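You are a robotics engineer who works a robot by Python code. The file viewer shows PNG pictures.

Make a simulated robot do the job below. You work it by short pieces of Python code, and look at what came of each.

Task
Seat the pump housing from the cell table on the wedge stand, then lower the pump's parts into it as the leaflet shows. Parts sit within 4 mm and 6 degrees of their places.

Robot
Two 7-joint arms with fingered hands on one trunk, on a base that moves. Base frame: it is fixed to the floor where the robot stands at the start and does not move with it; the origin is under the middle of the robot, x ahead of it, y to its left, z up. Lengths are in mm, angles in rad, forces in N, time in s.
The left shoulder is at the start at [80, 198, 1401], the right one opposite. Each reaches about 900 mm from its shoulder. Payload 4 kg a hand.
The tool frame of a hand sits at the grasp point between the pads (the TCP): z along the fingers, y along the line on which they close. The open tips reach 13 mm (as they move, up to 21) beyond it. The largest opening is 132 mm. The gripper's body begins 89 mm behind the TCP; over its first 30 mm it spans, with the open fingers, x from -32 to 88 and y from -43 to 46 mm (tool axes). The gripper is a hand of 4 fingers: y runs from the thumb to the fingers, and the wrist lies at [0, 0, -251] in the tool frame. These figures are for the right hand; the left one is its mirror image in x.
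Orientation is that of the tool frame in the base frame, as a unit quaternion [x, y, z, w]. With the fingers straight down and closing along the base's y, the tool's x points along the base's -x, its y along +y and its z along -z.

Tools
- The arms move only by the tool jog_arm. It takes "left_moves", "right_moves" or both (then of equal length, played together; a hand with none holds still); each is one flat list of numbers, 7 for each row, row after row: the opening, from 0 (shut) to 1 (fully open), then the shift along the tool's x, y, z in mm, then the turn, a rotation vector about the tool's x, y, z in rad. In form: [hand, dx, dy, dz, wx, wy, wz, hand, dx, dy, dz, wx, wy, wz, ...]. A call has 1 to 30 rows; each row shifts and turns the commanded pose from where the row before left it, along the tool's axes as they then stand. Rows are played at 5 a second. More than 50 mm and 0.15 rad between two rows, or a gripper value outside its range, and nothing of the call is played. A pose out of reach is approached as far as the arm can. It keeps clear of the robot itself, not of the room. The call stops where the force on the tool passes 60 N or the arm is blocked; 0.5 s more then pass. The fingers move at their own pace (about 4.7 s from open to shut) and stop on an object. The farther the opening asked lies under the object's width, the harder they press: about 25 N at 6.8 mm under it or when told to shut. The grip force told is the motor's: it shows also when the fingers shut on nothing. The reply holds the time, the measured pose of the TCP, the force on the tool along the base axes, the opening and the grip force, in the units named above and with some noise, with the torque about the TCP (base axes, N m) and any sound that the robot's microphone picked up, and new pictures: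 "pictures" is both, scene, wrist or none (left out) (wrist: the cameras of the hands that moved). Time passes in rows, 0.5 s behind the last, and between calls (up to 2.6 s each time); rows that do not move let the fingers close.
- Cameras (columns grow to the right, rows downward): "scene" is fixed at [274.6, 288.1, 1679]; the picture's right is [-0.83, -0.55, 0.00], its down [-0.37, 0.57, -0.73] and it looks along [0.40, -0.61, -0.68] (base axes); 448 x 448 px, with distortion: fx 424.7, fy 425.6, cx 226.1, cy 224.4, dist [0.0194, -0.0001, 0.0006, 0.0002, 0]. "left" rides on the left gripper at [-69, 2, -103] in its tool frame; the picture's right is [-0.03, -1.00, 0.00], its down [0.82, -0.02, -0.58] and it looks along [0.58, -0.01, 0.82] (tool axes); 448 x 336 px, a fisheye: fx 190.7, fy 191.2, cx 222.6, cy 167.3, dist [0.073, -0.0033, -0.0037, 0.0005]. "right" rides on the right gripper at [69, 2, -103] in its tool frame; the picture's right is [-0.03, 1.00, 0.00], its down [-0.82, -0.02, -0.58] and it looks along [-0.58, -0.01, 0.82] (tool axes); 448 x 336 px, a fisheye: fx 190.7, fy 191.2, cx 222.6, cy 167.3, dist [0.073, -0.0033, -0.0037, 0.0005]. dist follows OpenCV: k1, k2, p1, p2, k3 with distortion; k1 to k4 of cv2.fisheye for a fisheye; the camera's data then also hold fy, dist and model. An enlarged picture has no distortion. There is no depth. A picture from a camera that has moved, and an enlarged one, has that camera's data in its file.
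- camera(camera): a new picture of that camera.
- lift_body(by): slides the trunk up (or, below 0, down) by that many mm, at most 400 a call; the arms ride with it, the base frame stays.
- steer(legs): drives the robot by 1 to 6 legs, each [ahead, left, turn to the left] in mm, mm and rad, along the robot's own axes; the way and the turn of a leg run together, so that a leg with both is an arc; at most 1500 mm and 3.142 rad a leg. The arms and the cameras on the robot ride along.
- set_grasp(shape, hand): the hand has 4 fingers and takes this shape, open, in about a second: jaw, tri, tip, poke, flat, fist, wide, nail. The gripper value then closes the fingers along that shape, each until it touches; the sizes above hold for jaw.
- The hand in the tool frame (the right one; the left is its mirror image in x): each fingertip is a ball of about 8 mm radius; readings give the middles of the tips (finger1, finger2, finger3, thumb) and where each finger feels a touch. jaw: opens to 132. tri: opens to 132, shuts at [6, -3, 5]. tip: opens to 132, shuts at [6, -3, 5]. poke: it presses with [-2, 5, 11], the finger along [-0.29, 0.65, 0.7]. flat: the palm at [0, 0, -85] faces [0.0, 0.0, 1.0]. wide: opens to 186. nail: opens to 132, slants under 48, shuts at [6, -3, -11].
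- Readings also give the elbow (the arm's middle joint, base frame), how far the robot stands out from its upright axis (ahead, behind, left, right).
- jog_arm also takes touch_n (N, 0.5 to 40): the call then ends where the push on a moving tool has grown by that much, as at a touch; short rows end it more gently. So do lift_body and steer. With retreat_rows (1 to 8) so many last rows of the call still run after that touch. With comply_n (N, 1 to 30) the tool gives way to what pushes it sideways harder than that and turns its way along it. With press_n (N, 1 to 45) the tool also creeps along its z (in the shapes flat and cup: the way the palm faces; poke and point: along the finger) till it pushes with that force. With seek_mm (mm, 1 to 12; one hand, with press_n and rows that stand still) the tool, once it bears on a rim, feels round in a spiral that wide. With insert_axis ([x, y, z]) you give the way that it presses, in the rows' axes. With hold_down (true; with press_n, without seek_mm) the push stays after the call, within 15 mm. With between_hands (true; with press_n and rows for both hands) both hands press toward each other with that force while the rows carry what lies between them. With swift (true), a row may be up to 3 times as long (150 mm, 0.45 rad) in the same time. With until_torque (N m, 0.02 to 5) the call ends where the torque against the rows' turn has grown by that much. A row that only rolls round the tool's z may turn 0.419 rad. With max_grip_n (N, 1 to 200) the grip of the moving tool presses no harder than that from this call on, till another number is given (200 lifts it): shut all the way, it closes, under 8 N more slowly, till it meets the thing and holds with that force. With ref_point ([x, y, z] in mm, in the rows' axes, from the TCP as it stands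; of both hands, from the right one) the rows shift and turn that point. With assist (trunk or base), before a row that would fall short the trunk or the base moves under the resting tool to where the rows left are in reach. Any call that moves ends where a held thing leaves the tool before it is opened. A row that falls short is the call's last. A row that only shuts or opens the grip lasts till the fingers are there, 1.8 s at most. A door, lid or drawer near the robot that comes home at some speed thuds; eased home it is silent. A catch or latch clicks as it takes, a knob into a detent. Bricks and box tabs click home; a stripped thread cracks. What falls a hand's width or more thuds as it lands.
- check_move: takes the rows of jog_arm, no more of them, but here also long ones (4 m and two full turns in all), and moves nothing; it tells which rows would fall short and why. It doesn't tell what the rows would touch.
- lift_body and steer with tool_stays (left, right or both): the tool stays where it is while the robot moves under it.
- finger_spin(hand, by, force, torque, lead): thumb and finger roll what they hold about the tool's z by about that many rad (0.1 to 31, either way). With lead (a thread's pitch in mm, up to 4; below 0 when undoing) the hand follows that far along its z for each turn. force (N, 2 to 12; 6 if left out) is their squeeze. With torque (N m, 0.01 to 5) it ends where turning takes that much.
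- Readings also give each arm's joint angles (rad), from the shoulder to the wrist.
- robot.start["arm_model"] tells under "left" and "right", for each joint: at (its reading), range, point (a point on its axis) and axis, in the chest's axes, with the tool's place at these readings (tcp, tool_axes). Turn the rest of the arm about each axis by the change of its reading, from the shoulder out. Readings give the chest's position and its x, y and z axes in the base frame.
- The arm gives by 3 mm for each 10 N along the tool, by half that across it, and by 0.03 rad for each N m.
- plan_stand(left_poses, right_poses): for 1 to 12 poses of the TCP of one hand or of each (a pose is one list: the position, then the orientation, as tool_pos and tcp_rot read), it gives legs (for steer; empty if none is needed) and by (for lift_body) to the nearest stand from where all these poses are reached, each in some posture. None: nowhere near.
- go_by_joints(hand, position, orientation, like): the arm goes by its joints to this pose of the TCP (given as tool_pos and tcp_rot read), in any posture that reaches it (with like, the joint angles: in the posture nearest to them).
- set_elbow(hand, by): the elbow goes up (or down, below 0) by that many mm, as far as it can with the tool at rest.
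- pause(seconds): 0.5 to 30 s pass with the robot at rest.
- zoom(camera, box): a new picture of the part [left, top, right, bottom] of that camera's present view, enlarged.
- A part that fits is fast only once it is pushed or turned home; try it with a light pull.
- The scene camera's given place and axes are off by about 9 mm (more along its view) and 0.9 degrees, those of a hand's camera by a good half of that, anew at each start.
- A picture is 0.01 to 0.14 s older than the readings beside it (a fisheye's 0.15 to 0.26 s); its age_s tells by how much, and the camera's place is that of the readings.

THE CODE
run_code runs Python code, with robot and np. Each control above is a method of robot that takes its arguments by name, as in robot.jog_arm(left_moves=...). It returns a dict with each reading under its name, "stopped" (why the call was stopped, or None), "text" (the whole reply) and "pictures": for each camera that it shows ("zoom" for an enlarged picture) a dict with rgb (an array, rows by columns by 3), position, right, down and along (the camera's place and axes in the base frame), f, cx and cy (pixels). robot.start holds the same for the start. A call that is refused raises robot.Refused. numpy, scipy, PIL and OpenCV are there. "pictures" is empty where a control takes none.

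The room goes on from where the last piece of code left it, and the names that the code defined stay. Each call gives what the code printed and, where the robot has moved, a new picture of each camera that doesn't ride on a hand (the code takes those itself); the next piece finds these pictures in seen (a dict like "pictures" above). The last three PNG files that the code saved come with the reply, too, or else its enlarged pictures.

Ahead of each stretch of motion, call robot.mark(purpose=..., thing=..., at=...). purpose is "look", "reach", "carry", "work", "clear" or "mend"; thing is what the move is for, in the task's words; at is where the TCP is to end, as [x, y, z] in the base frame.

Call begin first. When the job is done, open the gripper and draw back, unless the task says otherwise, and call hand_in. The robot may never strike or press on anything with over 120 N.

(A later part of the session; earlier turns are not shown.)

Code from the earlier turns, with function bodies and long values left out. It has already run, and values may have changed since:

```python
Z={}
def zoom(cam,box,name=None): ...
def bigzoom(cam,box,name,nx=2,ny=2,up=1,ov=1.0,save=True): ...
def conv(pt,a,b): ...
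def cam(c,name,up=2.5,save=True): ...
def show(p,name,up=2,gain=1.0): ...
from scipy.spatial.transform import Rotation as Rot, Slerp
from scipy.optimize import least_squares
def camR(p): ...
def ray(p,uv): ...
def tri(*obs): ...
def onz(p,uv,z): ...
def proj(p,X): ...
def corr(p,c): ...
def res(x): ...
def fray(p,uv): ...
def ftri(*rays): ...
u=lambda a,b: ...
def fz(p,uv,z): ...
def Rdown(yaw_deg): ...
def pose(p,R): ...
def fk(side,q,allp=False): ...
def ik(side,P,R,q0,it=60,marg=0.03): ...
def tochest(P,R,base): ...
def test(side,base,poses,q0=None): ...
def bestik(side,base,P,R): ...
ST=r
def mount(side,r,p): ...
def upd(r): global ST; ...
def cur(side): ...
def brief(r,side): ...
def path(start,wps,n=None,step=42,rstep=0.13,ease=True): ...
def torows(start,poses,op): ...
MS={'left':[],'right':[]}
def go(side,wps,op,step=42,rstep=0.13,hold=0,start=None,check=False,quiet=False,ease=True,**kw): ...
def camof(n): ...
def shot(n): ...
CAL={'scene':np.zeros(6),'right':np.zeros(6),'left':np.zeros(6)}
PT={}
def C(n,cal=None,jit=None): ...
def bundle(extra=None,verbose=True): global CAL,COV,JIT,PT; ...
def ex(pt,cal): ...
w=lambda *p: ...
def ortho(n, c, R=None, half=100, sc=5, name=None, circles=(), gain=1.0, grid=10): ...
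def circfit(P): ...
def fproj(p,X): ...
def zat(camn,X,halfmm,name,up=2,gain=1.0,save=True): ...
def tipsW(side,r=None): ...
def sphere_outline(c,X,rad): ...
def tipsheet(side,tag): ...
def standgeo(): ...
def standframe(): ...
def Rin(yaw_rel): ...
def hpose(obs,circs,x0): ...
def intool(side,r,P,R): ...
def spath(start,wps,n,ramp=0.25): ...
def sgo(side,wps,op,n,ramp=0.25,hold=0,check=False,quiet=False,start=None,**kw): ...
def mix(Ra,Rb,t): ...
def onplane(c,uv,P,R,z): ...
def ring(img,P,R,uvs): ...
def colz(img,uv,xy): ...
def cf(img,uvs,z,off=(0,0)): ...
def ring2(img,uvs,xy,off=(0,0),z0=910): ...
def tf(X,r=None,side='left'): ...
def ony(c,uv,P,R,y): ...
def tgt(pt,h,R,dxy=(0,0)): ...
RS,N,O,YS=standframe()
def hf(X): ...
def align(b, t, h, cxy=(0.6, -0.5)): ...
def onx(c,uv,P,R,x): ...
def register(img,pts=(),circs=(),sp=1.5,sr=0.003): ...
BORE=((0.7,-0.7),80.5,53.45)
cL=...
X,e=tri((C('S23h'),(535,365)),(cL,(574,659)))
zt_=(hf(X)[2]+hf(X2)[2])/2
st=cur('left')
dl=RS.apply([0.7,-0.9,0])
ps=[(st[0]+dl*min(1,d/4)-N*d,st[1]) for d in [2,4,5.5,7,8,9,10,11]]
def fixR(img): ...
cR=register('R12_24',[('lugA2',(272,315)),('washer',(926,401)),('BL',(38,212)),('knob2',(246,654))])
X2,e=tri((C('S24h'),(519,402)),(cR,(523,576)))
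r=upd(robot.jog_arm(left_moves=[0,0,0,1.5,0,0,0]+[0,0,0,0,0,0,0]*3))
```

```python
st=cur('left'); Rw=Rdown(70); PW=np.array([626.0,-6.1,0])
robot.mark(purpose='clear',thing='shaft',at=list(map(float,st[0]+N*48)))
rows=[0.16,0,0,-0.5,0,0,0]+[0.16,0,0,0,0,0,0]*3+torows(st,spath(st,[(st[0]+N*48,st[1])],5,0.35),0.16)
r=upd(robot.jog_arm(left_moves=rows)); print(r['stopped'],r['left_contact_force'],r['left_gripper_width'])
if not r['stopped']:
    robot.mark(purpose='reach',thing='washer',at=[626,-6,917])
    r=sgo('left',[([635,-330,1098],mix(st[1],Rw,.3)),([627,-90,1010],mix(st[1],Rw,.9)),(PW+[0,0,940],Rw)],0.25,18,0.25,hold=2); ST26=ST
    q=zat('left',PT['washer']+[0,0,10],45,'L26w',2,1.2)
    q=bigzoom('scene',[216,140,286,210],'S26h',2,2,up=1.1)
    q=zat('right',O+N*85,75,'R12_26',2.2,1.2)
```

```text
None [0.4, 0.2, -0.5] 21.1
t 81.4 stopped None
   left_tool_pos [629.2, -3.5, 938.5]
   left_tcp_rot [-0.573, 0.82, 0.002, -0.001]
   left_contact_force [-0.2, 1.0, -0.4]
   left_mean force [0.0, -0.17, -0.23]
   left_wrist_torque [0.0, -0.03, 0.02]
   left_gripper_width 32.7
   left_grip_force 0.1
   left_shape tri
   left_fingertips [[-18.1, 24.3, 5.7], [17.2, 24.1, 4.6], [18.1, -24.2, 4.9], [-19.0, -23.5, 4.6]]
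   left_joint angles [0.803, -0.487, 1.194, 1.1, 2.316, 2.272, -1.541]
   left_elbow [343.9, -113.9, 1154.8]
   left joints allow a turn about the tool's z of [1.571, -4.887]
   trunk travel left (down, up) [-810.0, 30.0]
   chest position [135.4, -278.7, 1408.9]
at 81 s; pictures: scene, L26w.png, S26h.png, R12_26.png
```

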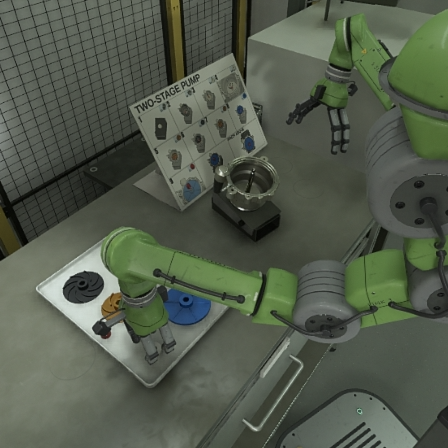

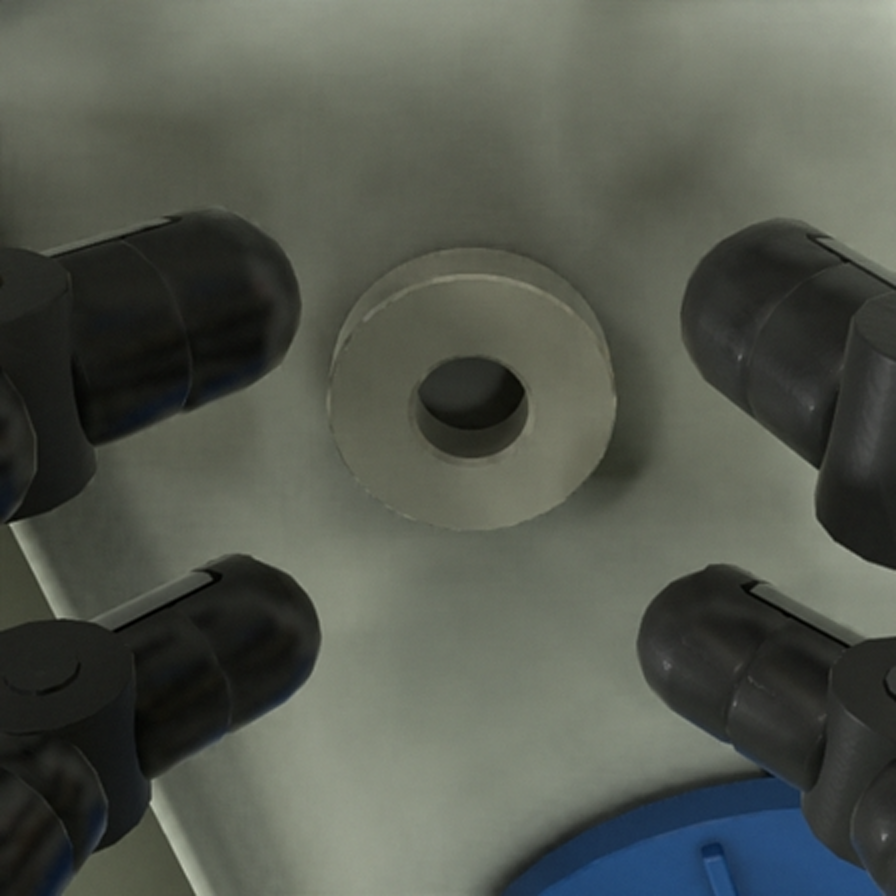

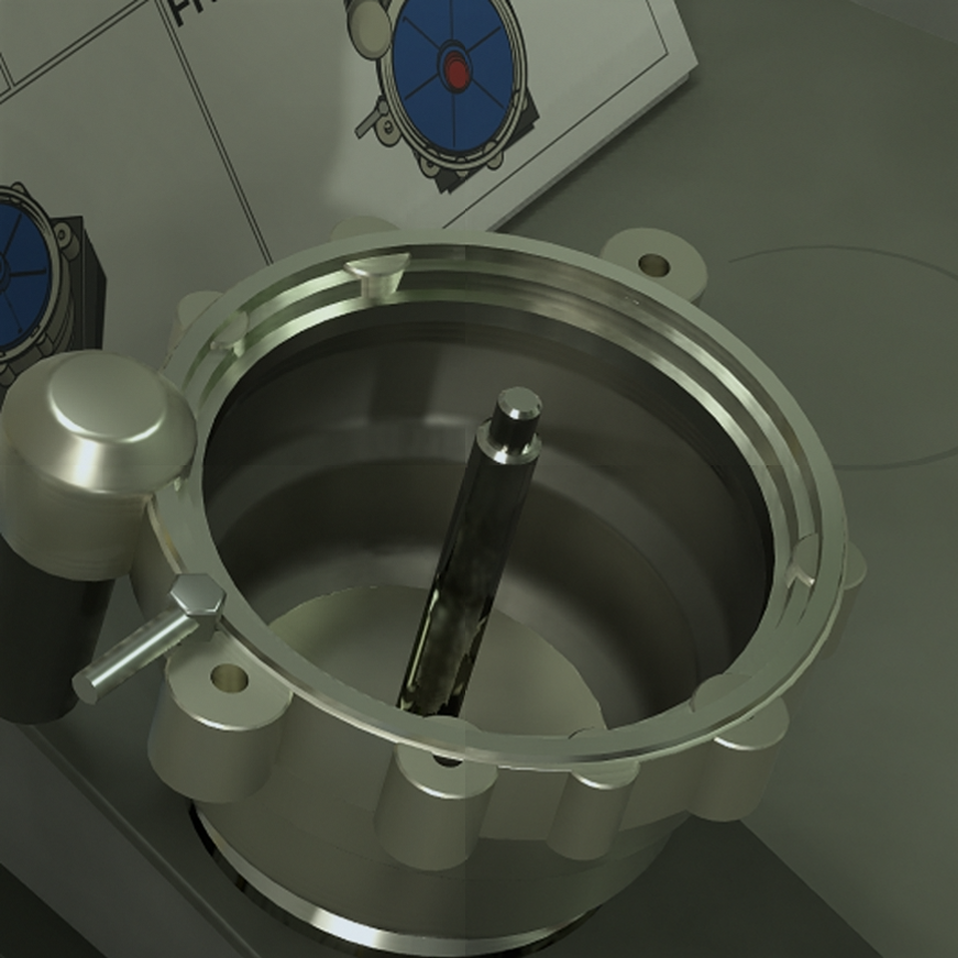

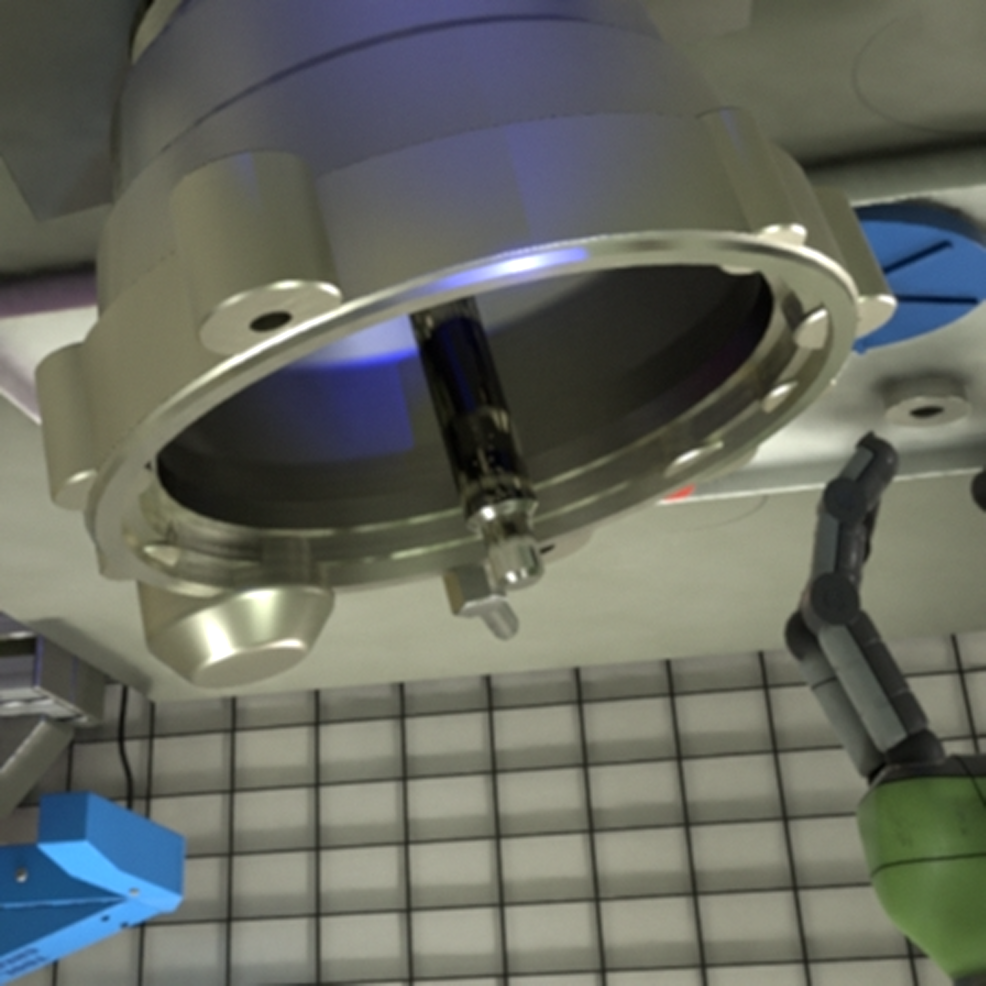

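```python
mp=np.mean([m[0] for m in MS['left']],0); mR=Rot.from_matrix([m[1] for m in MS['left']]).mean().as_matrix(); print(mp,np.std([m[0] for m in MS['left']],0))
CTC=CAL['left'].copy()
def CT(img,cal=None):
    p={k:v for k,v in Z[img].items() if k!='rgb'}; p['position']=mp; p['right'],p['down'],p['along']=mR.T
    return corr(p,CTC if cal is None else cal)
TIPS=[('L14r',[(207,75),(232,441),(716,449),(779,90)],22.5),('L19r',[(228,504),(254,806),(640,812),(690,518)],21.2),('L26w',[(205,302),(238,637),(718,645),(775,315)],24.05)]
for img,uvs,y in TIPS: print(img,np.array([onz(CT(img),uv,5.2)[:2] for uv in uvs]).ravel())
def circ3(img,uvs,rad,c=None,R=None,z0=20):
    # centre of a circle of known radius lying normal to the z axis of R, in the frame of camera c
    c=c or CT(img); R=R or Rot.identity(); Pz=np.zeros(3)
    s=least_squares(lambda x:[np.linalg.norm(onplane(c,uv,Pz,R,x[2])[:2]-x[:2])-rad for uv in uvs],np.r_[np.mean([onplane(c,uv,Pz,R,z0) for uv in uvs],0)])
    return R.apply(s.x),np.abs(s.fun).max().round(2)
print(circ3('L26w',[(327,405),(472,272),(617,408),(470,531),(372,498),(572,498)],16.0), tf(PT['washer']))
```

```text
[ -68.74    1.96 -103.61] [0.6  0.94 1.02]
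L14r [-17.64  23.01  19.09  23.36  18.85 -21.92 -17.52 -22.22]
L19r [-17.44  22.88  19.28  22.59  19.   -21.13 -17.13 -21.4 ]
L26w [-17.69  25.84  19.75  25.67  19.5  -24.38 -17.74 -24.23]
(array([ 3.44,  1.67, 25.31]), np.float64(0.15)) [ 3.66  2.3  26.7 ]
at 81 s; pictures: none, as the robot has not moved
```

```python
robot.mark(purpose='reach',thing='washer',at=[626,-6,917])
rows=[]
for d,f_ in [(5,.4),(5,.4),(4,.2),(2.5,0),(1.5,0),(1,0),(1,0),(1,0),(1,0),(1,0),(1,0)]: rows+=[0.22,2.6*f_,1.0*f_,d,0,0,0]
r=upd(robot.jog_arm(left_moves=rows,touch_n=2.5)); brief(r,'left'); ST27=ST
q=show(zoom('left',[165,100,285,220]),'L27w',2,1.3)
p=zoom('scene',[130,320,180,370]); q=show(p,'S27w',2,1.3)
q=zat('right',PT['washer']+[0,0,10],45,'R12_27',2,1.2)
```

```text
t 84.2 stopped stopped in row 11 (left hand): the force on the tool changed by as much as was asked; the commanded pose now lies on the row's line, as far along as the tool got
   left_tool_pos [626.1, -5.4, 917.9]
   left_tcp_rot [-0.573, 0.82, 0.002, -0.001]
   left_contact_force [0.5, 0.0, 0.7]
   left_wrist_torque [0.02, -0.02, 0.0]
   left_gripper_width 29.4
   left_grip_force 0.0
   left_shape tri
   left_fingertips [[-18.0, 22.4, 4.5], [17.9, 21.9, 4.8], [17.8, -22.0, 4.5], [-18.8, -21.9, 4.3]]
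   left_joint angles [0.799, -0.476, 1.129, 1.112, 2.361, 2.204, -1.492]
   left_elbow [337.9, -112.8, 1150.0]
   left joints allow a turn about the tool's z of [1.571, -4.712]
   trunk travel left (down, up) [-818.0, 22.0]
   chest position [135.5, -278.7, 1408.8]
   stopped in row 11 (left hand) the force on the tool changed by as much as was asked; the commanded pose now lies on the row's line, as far along as the tool got
at 84 s; pictures: scene, L27w.png, S27w.png, R12_27.png
```

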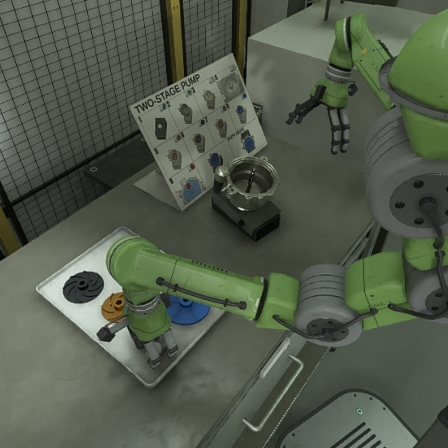

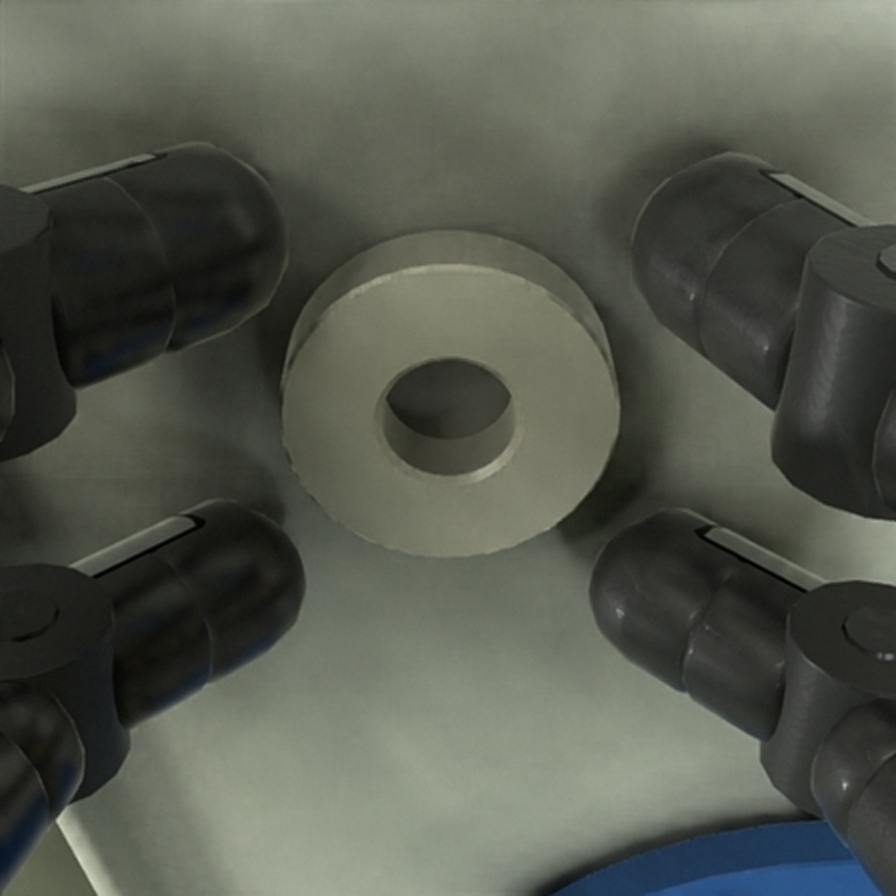

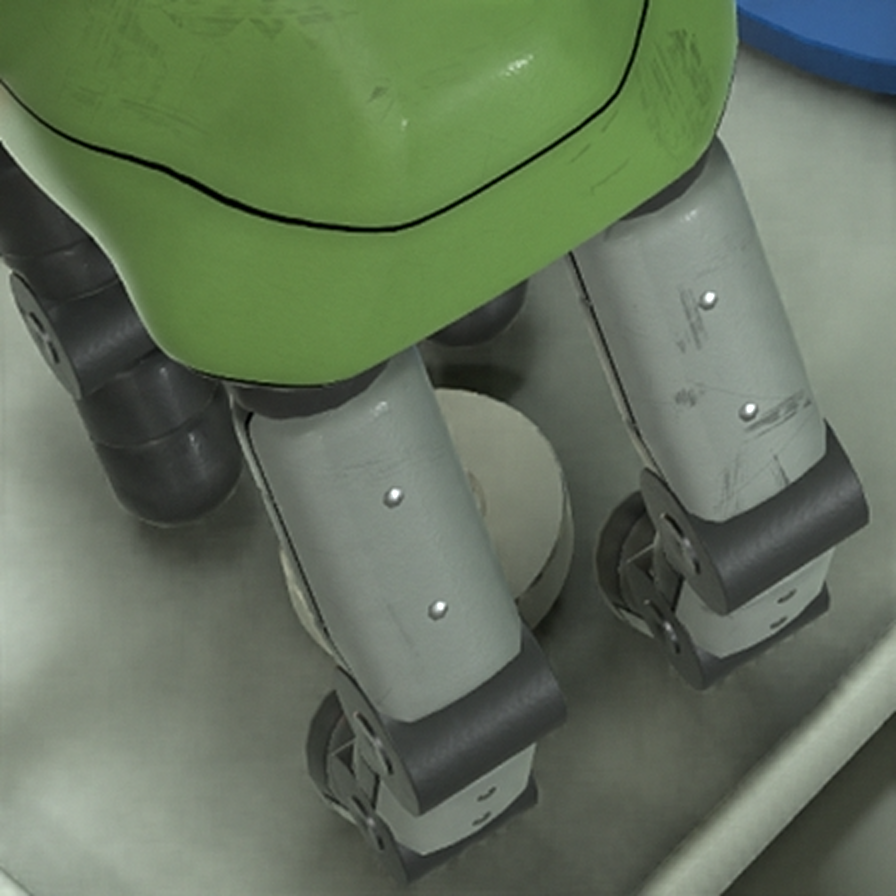

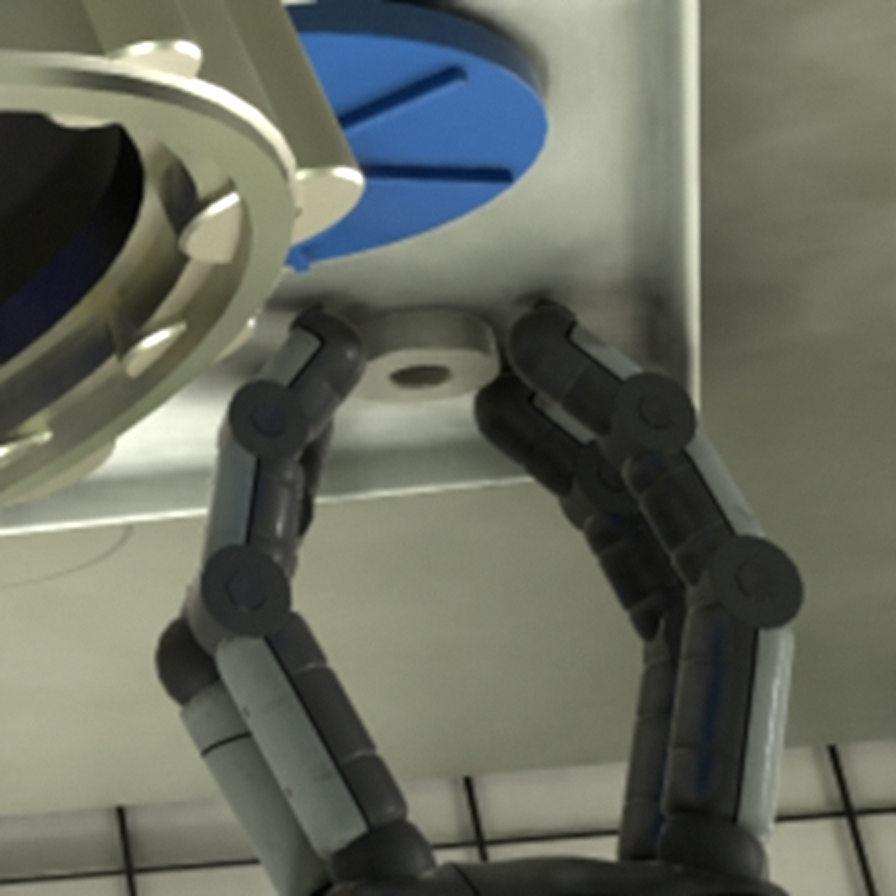

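```python
print(circ3('L27w',[(281,415),(450,263),(621,415),(450,557),(335,520),(566,520)],16.0))
robot.mark(purpose='reach',thing='washer',at=[626,-6,917])
r=upd(robot.jog_arm(left_moves=[0,0,0,0,0,0,0]*3,max_grip_n=6,press_n=2)); brief(r,'left'); ST28=ST
q=show(zoom('left',[165,100,285,220]),'L28w',2,1.3)
q=zat('right',PT['washer']+[0,0,10],45,'R12_28',2,1.2)
```

```text
(array([0.17, 1.07, 5.58]), np.float64(0.14))
t 86.6 stopped None
   left_tool_pos [626.1, -5.6, 921.4]
   left_tcp_rot [-0.573, 0.82, 0.002, 0.0]
   left_contact_force [-0.6, -0.1, 3.1]
   left_mean force [-0.15, -0.3, 3.23]
   left_wrist_torque [0.05, 0.0, -0.03]
   left_gripper_width 0.0
   left_grip_force 5.7
   left_shape tri
   left_fingertips [[-17.6, 10.7, 3.7], [17.7, 7.0, 4.7], [18.7, -5.9, 2.6], [-20.5, -3.1, 4.6]]
   left_touch [[-14.9, 7.4, 8.4], [14.4, 3.8, 11.2], [15.2, -3.3, 8.2], [-16.0, -2.7, 8.9]]
   left_joint angles [0.798, -0.478, 1.134, 1.114, 2.356, 2.21, -1.496]
   left_elbow [337.9, -112.8, 1150.0]
   left joints allow a turn about the tool's z of [1.571, -4.712]
   trunk travel left (down, up) [-818.0, 22.0]
   chest position [135.0, -278.9, 1408.8]
at 87 s; pictures: scene, L28w.png, R12_28.png
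```

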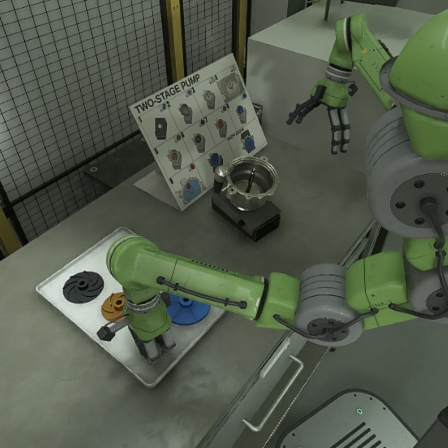

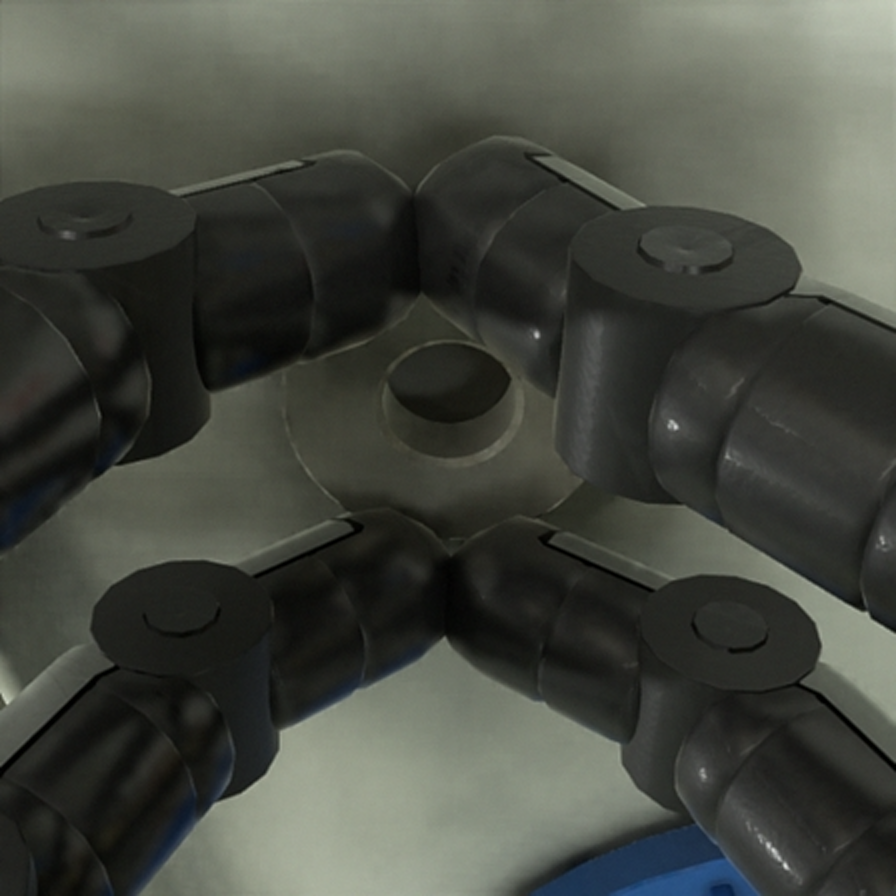

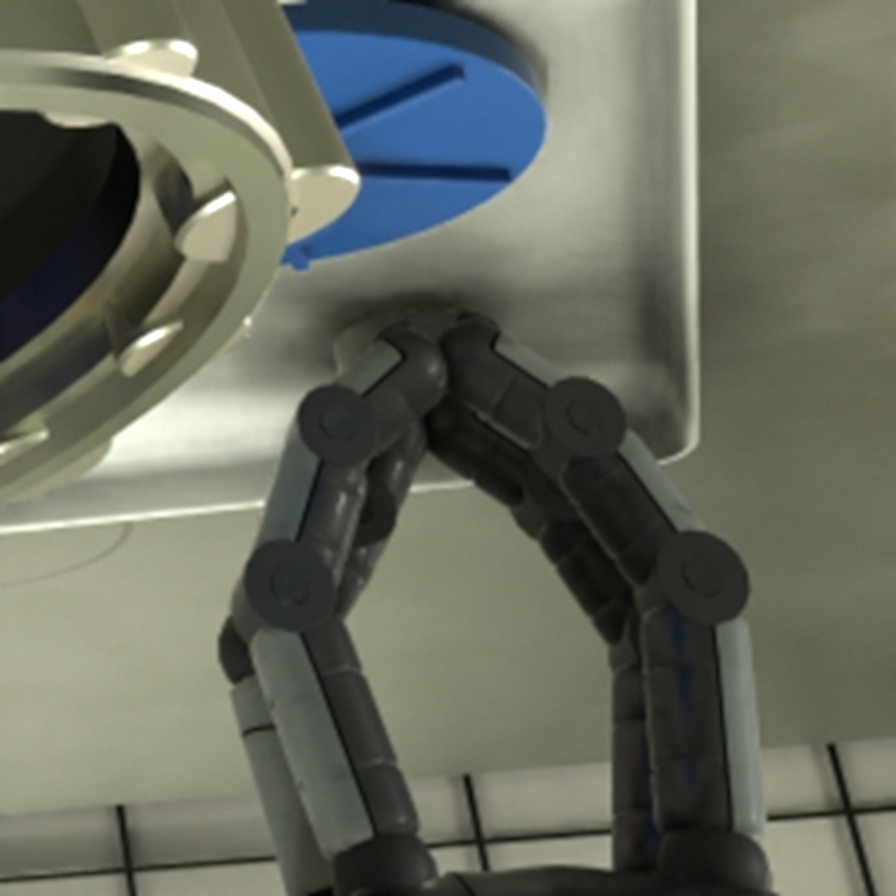

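```python
GP=np.array([-18.2,0,4.8]); LEAN=Rot.from_euler('y',22,degrees=True)
def at(X,R): return (np.array(X,float)-R.apply(GP),R)
Rw=Rdown(70)*LEAN; Rh_=Rin(90)*LEAN
seq=[at([626,-6,913],Rw),at([630,-100,1010],Rw),at(O+RS.apply([0,110,128]),Rh_),at(O+N*130,Rh_),at(O+N*52,Rh_),at(O+N*130,Rh_),at([765,-164,1000],Rw),at([765,-164,920],Rw),at([863,-44,918],Rw),at([755,-47,920],Rw),at([637,-131,920],Rw)]
print(robot.check_move(left_moves=torows(cur('left'),seq,0.3))['text'])
# clearance of the finger capsules in the housing
def finger_pts(ytip):
    # planar finger: tip, 3rd knuckle, 2nd knuckle, base  (y,z), from the side pictures
    y3=np.interp(ytip,[5,22.5,37],[22.6,38,50]); z3=np.interp(ytip,[5,22.5,37],[-12.4,-14,-15.5]); y2=np.interp(ytip,[5,22.5,37],[38,48,56]); z2=np.interp(ytip,[5,22.5,37],[-42.7,-46.5,-49])
    return np.array([[ytip,5],[y3,z3],[y2,z2],[32,-92]])
def clearance(lean,h,y_near,y_far,yaw=90):
    R=Rdown(yaw)*Rot.from_euler('y',lean,degrees=True); best=(99,None)
    prof=np.array([(48,16),(49,41),(53.5,48),(53.5,80.5),(57,81),(57,85),(60.5,85),(60.5,88.3),(66,88.3)]); pp=np.vstack([np.linspace(prof[i],prof[i+1],12) for i in range(len(prof)-1)])
    for x,y in((-18.2,y_near),(18.2,y_far)):
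        f=finger_pts(y)
        for i,rad in enumerate((8,9,10.5)):
            for t in np.linspace(0,1,8):
                yz=f[i]*(1-t)+f[i+1]*t
                for sg in(1,-1):
                    p=R.apply(np.array([x,sg*yz[0],yz[1]])-GP)+[0,0,h]; rr=np.hypot(p[0],p[1]); d=np.min(np.hypot(pp[:,0]-rr,pp[:,1]-p[2]))-rad
                    dk=np.hypot(max(0,np.hypot(p[0]-51.3,p[1]-53)-16),max(0,p[2]-92))-rad; d=min(d,dk)
                    if d<best[0]: best=(round(d,1),(x,i,round(t,1)))
    return best
for lean in(0,18,22,26):
    print(lean,[(h,clearance(lean,h,25,25)[0],clearance(lean,h,21,21)[0]) for h in(50,55,60,65,70,75,80)])
```

```text
left hand would fall short: row 9 (row 9: joint 5 at its end (1 is at the shoulder); short by 30.0 mm and 0.0 rad; another posture of the arm reaches the last pose; with assist the robot looks for a place from which the rows are in reach)
left fingertips at the last pose, as now bent (base frame): [[627.0, -127.0, 919.0], [619.0, -160.0, 932.0], [632.0, -164.0, 933.0], [640.0, -130.0, 918.0]]
0 [(50, np.float64(-8.8), np.float64(-8.5)), (55, np.float64(-8.2), np.float64(-7.9)), (60, np.float64(-7.5), np.float64(-6.9)), (65, np.float64(-6.8), np.float64(-5.3)), (70, np.float64(-4.1), np.float64(-2.5)), (75, np.float64(-2.0), np.float64(0.1)), (80, np.float64(0.3), np.float64(2.2))]
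18 [(50, np.float64(-4.7), np.float64(-2.0)), (55, np.float64(-3.3), np.float64(-1.3)), (60, np.float64(-0.5), np.float64(1.7)), (65, np.float64(1.2), np.float64(3.5)), (70, np.float64(2.6), np.float64(4.8)), (75, np.float64(4.1), np.float64(6.1)), (80, np.float64(7.1), np.float64(8.7))]
22 [(50, np.float64(-3.5), np.float64(-0.9)), (55, np.float64(-1.1), np.float64(0.8)), (60, np.float64(1.2), np.float64(3.6)), (65, np.float64(2.7), np.float64(5.1)), (70, np.float64(3.8), np.float64(6.0)), (75, np.float64(5.9), np.float64(7.8)), (80, np.float64(9.2), np.float64(10.8))]
26 [(50, np.float64(-2.8), np.float64(-0.6)), (55, np.float64(-0.7), np.float64(1.6)), (60, np.float64(1.3), np.float64(3.8)), (65, np.float64(3.3), np.float64(6.0)), (70, np.float64(5.2), np.float64(7.5)), (75, np.float64(8.0), np.float64(9.8)), (80, np.float64(11.1), np.float64(13.0))]
at 87 s; pictures: scene
```

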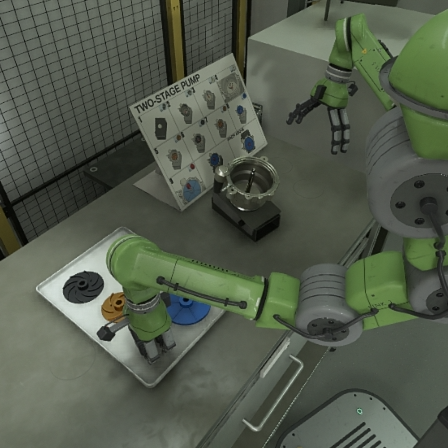

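```python
P_,R_=cur('left')
wt=np.array([-0.9,0.4,8.0])           # washer top centre in the tool frame now
WW=P_+R_.apply(wt); print(WW)
robot.mark(purpose='mend',thing='washer',at=list(map(float,at(WW+[0,0,1],Rw)[0])))
st=(P_,R_); g0=P_+R_.apply(GP); ps=[]
for t,dz in zip([0,0,.05,.2,.45,.7,.9,1],[3,6,8,9,9,8,7,6]):
    ps.append(at(np.r_[g0[:2]*(1-t)+WW[:2]*t,WW[2]+3*(1-t)+dz],mix(R_,Rw,t)))
r=upd(robot.jog_arm(left_moves=torows(st,ps,0.32)+[0.32,0,0,0,0,0,0])); brief(r,'left'); ST29=ST
q=show(zoom('left',[160,65,290,195]),'L29w',2,1.3)
q=zat('right',PT['washer']+[0,0,10],45,'R12_29',2,1.2)
p=zoom('scene',[125,318,175,368]); q=show(p,'S29w',2,1.3)
```

```text
[626.02  -4.59 913.4 ]
t 88.5 stopped None
   left_tool_pos [621.4, -18.5, 930.1]
   left_tcp_rot [-0.562, 0.804, -0.112, -0.155]
   left_contact_force [0.2, -0.1, -0.9]
   left_wrist_torque [0.03, 0.02, -0.01]
   left_gripper_width 41.5
   left_grip_force 0.0
   left_shape tri
   left_fingertips [[-18.9, 28.7, 4.8], [18.3, 29.1, 5.5], [18.2, -29.0, 5.0], [-18.5, -29.2, 4.5]]
   left_joint angles [0.949, -0.278, 1.182, 0.759, 2.405, 2.529, -1.806]
   left_elbow [380.0, -80.6, 1171.1]
   left joints allow a turn about the tool's z of [1.396, -5.061]
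   trunk travel left (down, up) [-818.0, 22.0]
   chest position [135.8, -278.3, 1408.9]
at 89 s; pictures: scene, L29w.png, R12_29.png, S29w.png
```

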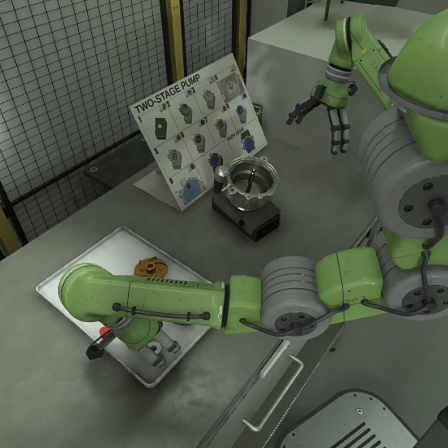

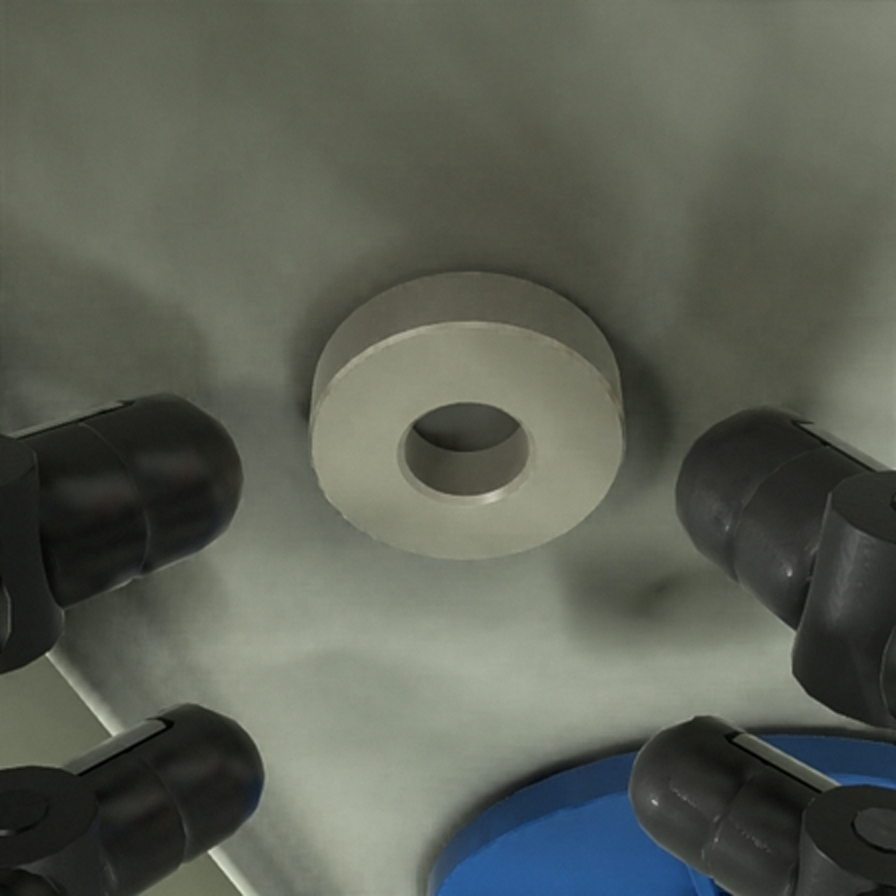

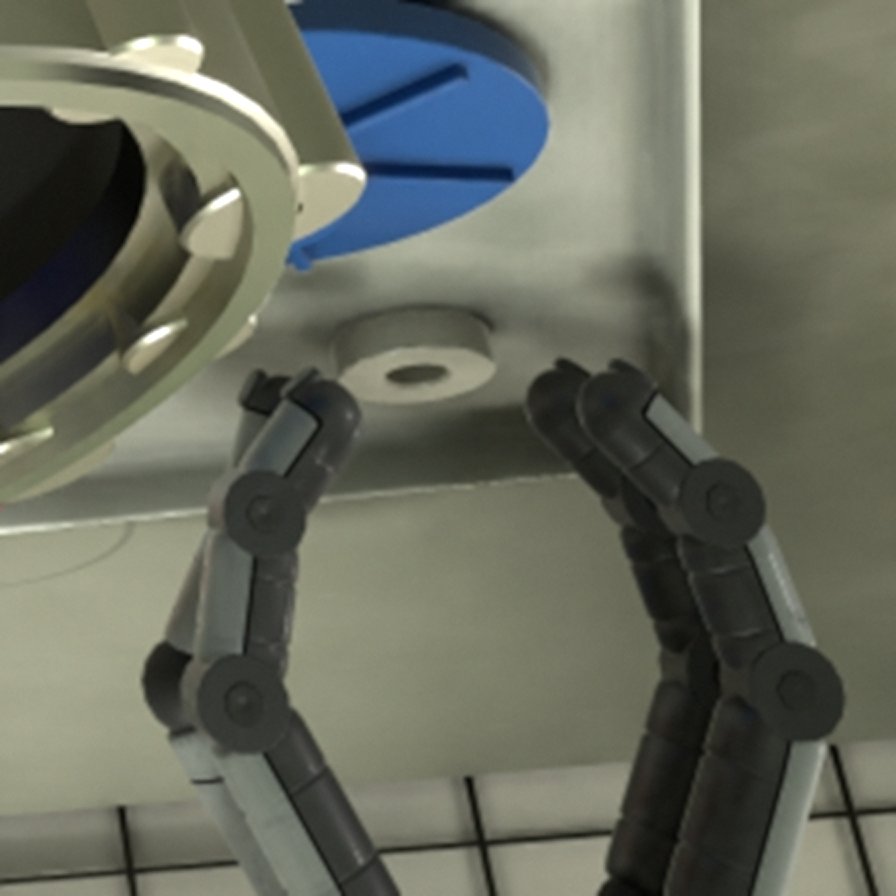

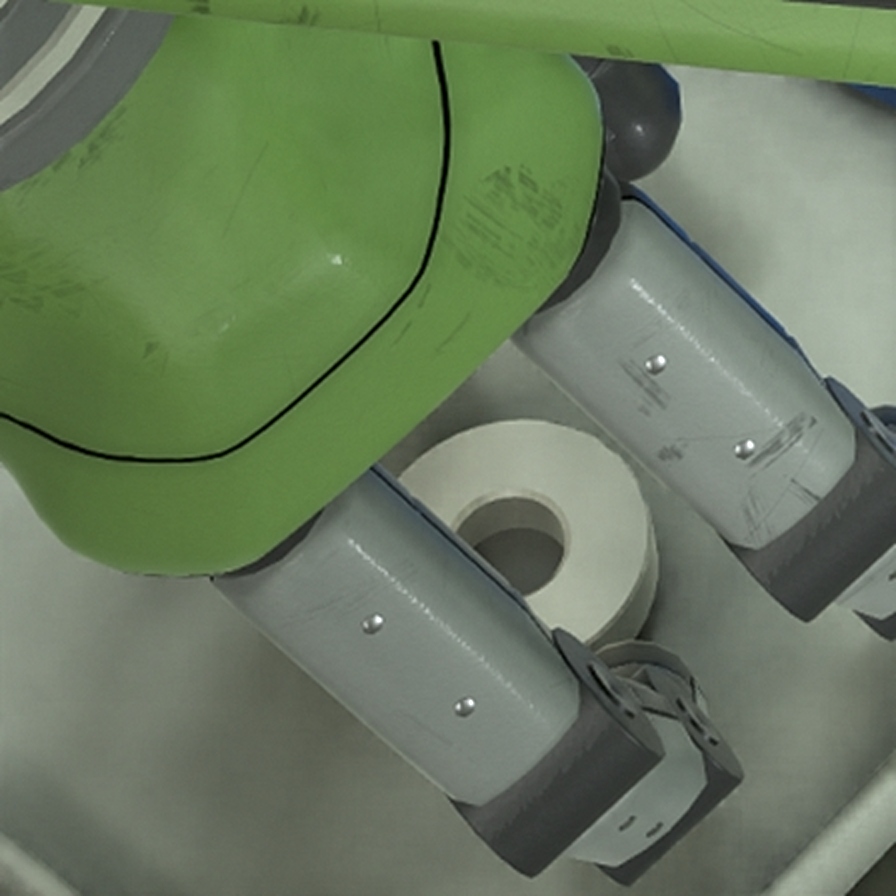

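```python
LV=LEAN.inv()     # level frame (z down) in the tool frame
w_,e=circ3('L29w',[(311,445),(470,321),(623,450),(467,560),(355,527),(577,527),(360,355),(577,357)],16.0,R=LV,z0=5); print(w_,e)
bs=np.array([onz(CT('L29w'),uv,4.8) for uv in [(152,487),(768,500)]]); print(bs)
GPC=np.array([-17.5,0.65,4.8])
d=LEAN.apply(w_-GPC); print('offset level',d)
print('scene',Rdown(70).inv().apply(onz(C('S29w'),(511,543),912.3)-(cur('left')[0]+cur('left')[1].apply(GP))))
```

```text
[-18.9   -0.03   9.8 ] 0.42
[[-16.92  30.74   4.8 ]
 [-17.1  -29.64   4.8 ]]
offset level [ 0.57 -0.68  5.16]
scene [ 2.27 -0.32  6.52]
at 89 s; pictures: none, as the robot has not moved
```

```python
def lrows(steps,op):
    rows=[]
    for s in steps: rows+=[op]+[float(x) for x in LV.apply(s)]+[0,0,0]
    return rows
robot.mark(purpose='mend',thing='washer',at=list(map(float,at(WW,Rw)[0])))
r=upd(robot.jog_arm(left_moves=lrows([(0.6,-0.4,2),(0.4,-0.2,1.5),(0,0,1),(0,0,1),(0,0,1),(0,0,1),(0,0,1),(0,0,1)],0.28),touch_n=2)); print(r['stopped'],r['left_tool_pos'],r['left_contact_force'])
q=show(zoom('left',[160,65,290,195]),'L30w',2,1.3)
r=upd(robot.jog_arm(left_moves=[0,0,0,0,0,0,0]*2,max_grip_n=5)); brief(r,'left')
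q=show(zoom('left',[160,65,290,195]),'L31w',2,1.3)
q=zat('right',PT['washer']+[0,0,10],45,'R12_31',2,1.2)
```

```text
stopped in row 5 (left hand): the force on the tool changed by as much as was asked; the commanded pose now lies on the row's line, as far along as the tool got [621.3, -20.2, 926.0] [0.8, 0.3, 2.2]
t 92.1 stopped None
   left_tool_pos [621.0, -20.2, 926.1]
   left_tcp_rot [-0.562, 0.805, -0.11, -0.154]
   left_contact_force [0.1, -0.1, 1.4]
   left_mean force [-0.22, 0.16, 1.85]
   left_wrist_torque [0.02, -0.01, 0.0]
   left_gripper_width 15.5
   left_grip_force 2.7
   left_shape tri
   left_fingertips [[-17.7, 22.3, 5.1], [18.2, 5.9, 5.6], [17.6, -5.4, 3.8], [-19.2, -18.6, 4.9]]
   left_touch [[-19.0, 17.0, 8.0], None, None, [-18.9, -14.0, 8.1]]
   left_joint angles [0.946, -0.276, 1.168, 0.768, 2.414, 2.517, -1.794]
   left_elbow [379.6, -80.7, 1170.4]
   left joints allow a turn about the tool's z of [1.396, -5.061]
   trunk travel left (down, up) [-818.0, 22.0]
   chest position [135.4, -278.7, 1408.9]
at 92 s; pictures: scene, L30w.png, L31w.png, R12_31.png
```

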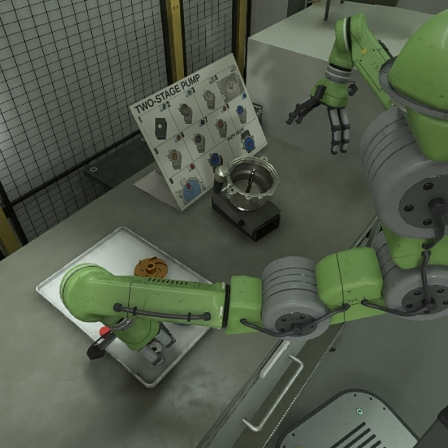

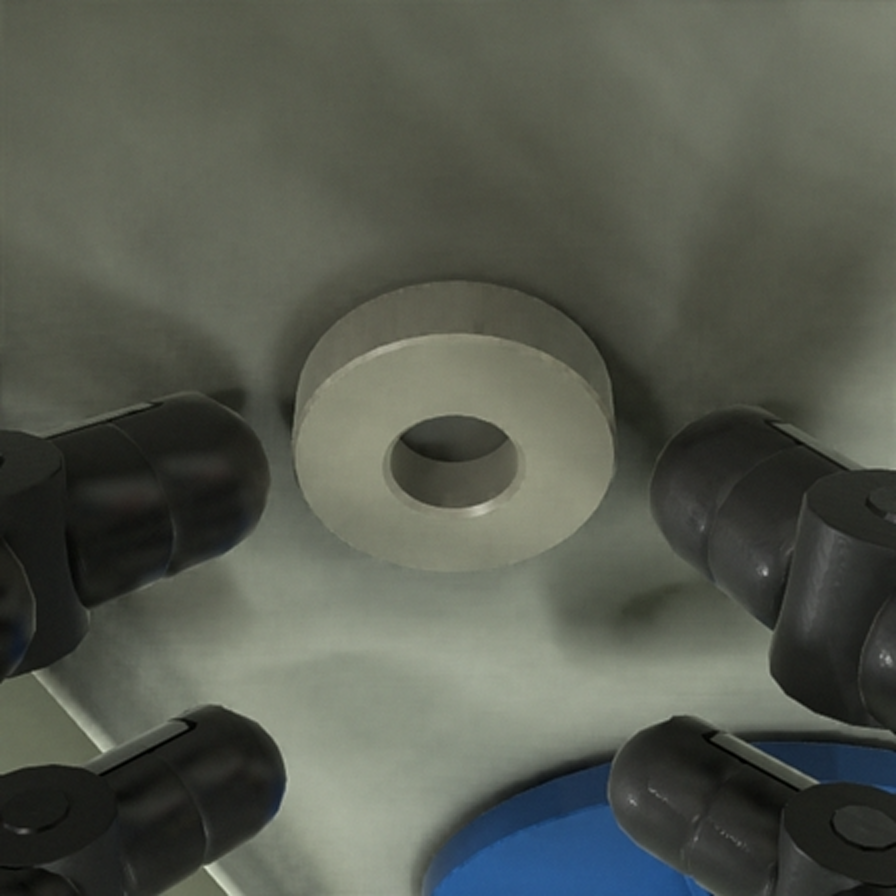

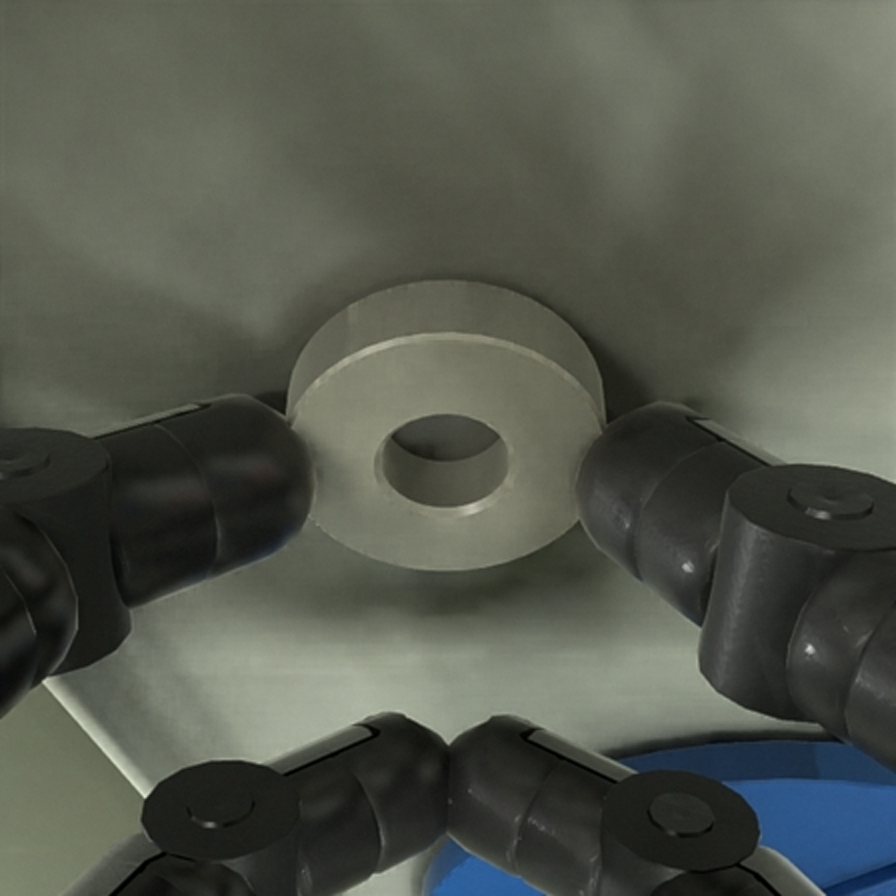

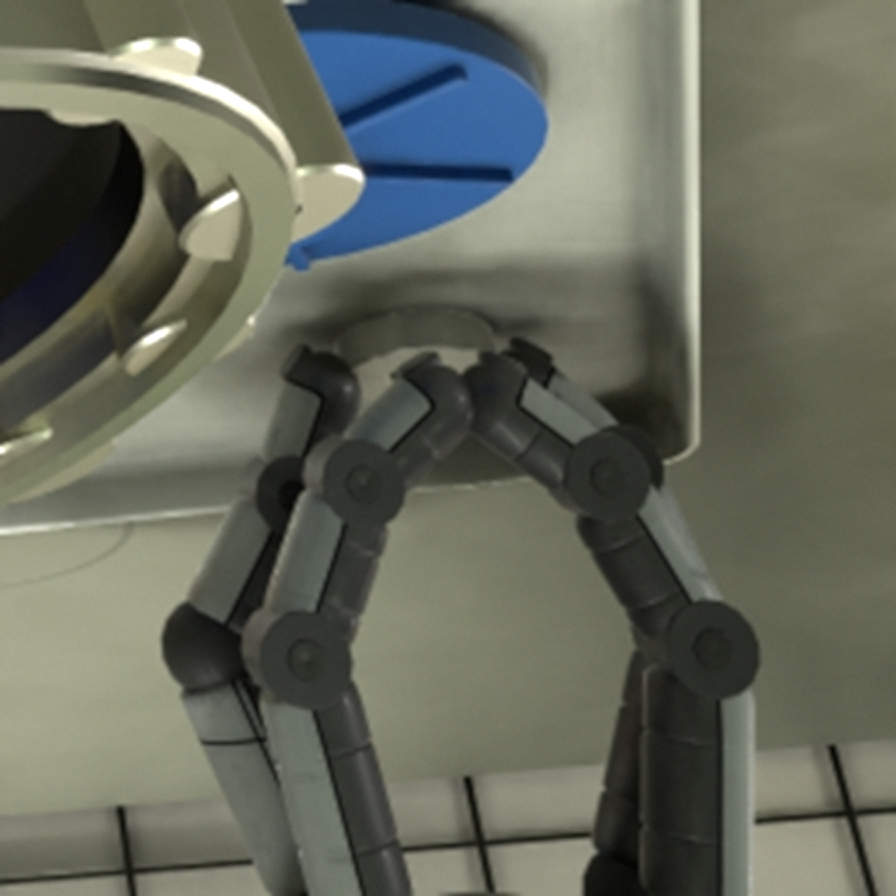

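```python
robot.mark(purpose='carry',thing='washer',at=list(map(float,at(O+N*61,Rh_)[0])))
r=upd(robot.jog_arm(left_moves=lrows([(0,0,-d) for d in (1,2,3,3,1,0,0,0)],0))); brief(r,'left')
q=show(zoom('left',[160,65,290,195]),'L32w',2,1.3)
q=zat('right',PT['washer']+[0,0,10],45,'R12_32',2,1.2)
```

```text
t 93.5 stopped stopped in row 6 (left hand): the held thing left the tool; the commanded pose is now the measured one
   left_tool_pos [620.5, -20.8, 935.4]
   left_tcp_rot [-0.563, 0.805, -0.11, -0.154]
   left_contact_force [-0.6, 0.8, -0.7]
   left_wrist_torque [0.02, 0.0, -0.01]
   left_gripper_width 5.1
   left_grip_force 0.1
   left_shape tri
   left_fingertips [[-17.5, 15.6, 5.2], [18.5, 7.2, 5.6], [17.9, -6.8, 5.5], [-19.1, -13.0, 5.4]]
   left_joint angles [0.946, -0.29, 1.206, 0.759, 2.388, 2.55, -1.817]
   left_elbow [383.1, -82.7, 1174.4]
   left joints allow a turn about the tool's z of [1.396, -5.061]
   trunk travel left (down, up) [-818.0, 22.0]
   chest position [135.7, -278.4, 1408.9]
   stopped in row 6 (left hand) the held thing left the tool; the commanded pose is now the measured one
at 93 s; pictures: scene, L32w.png, R12_32.png
```

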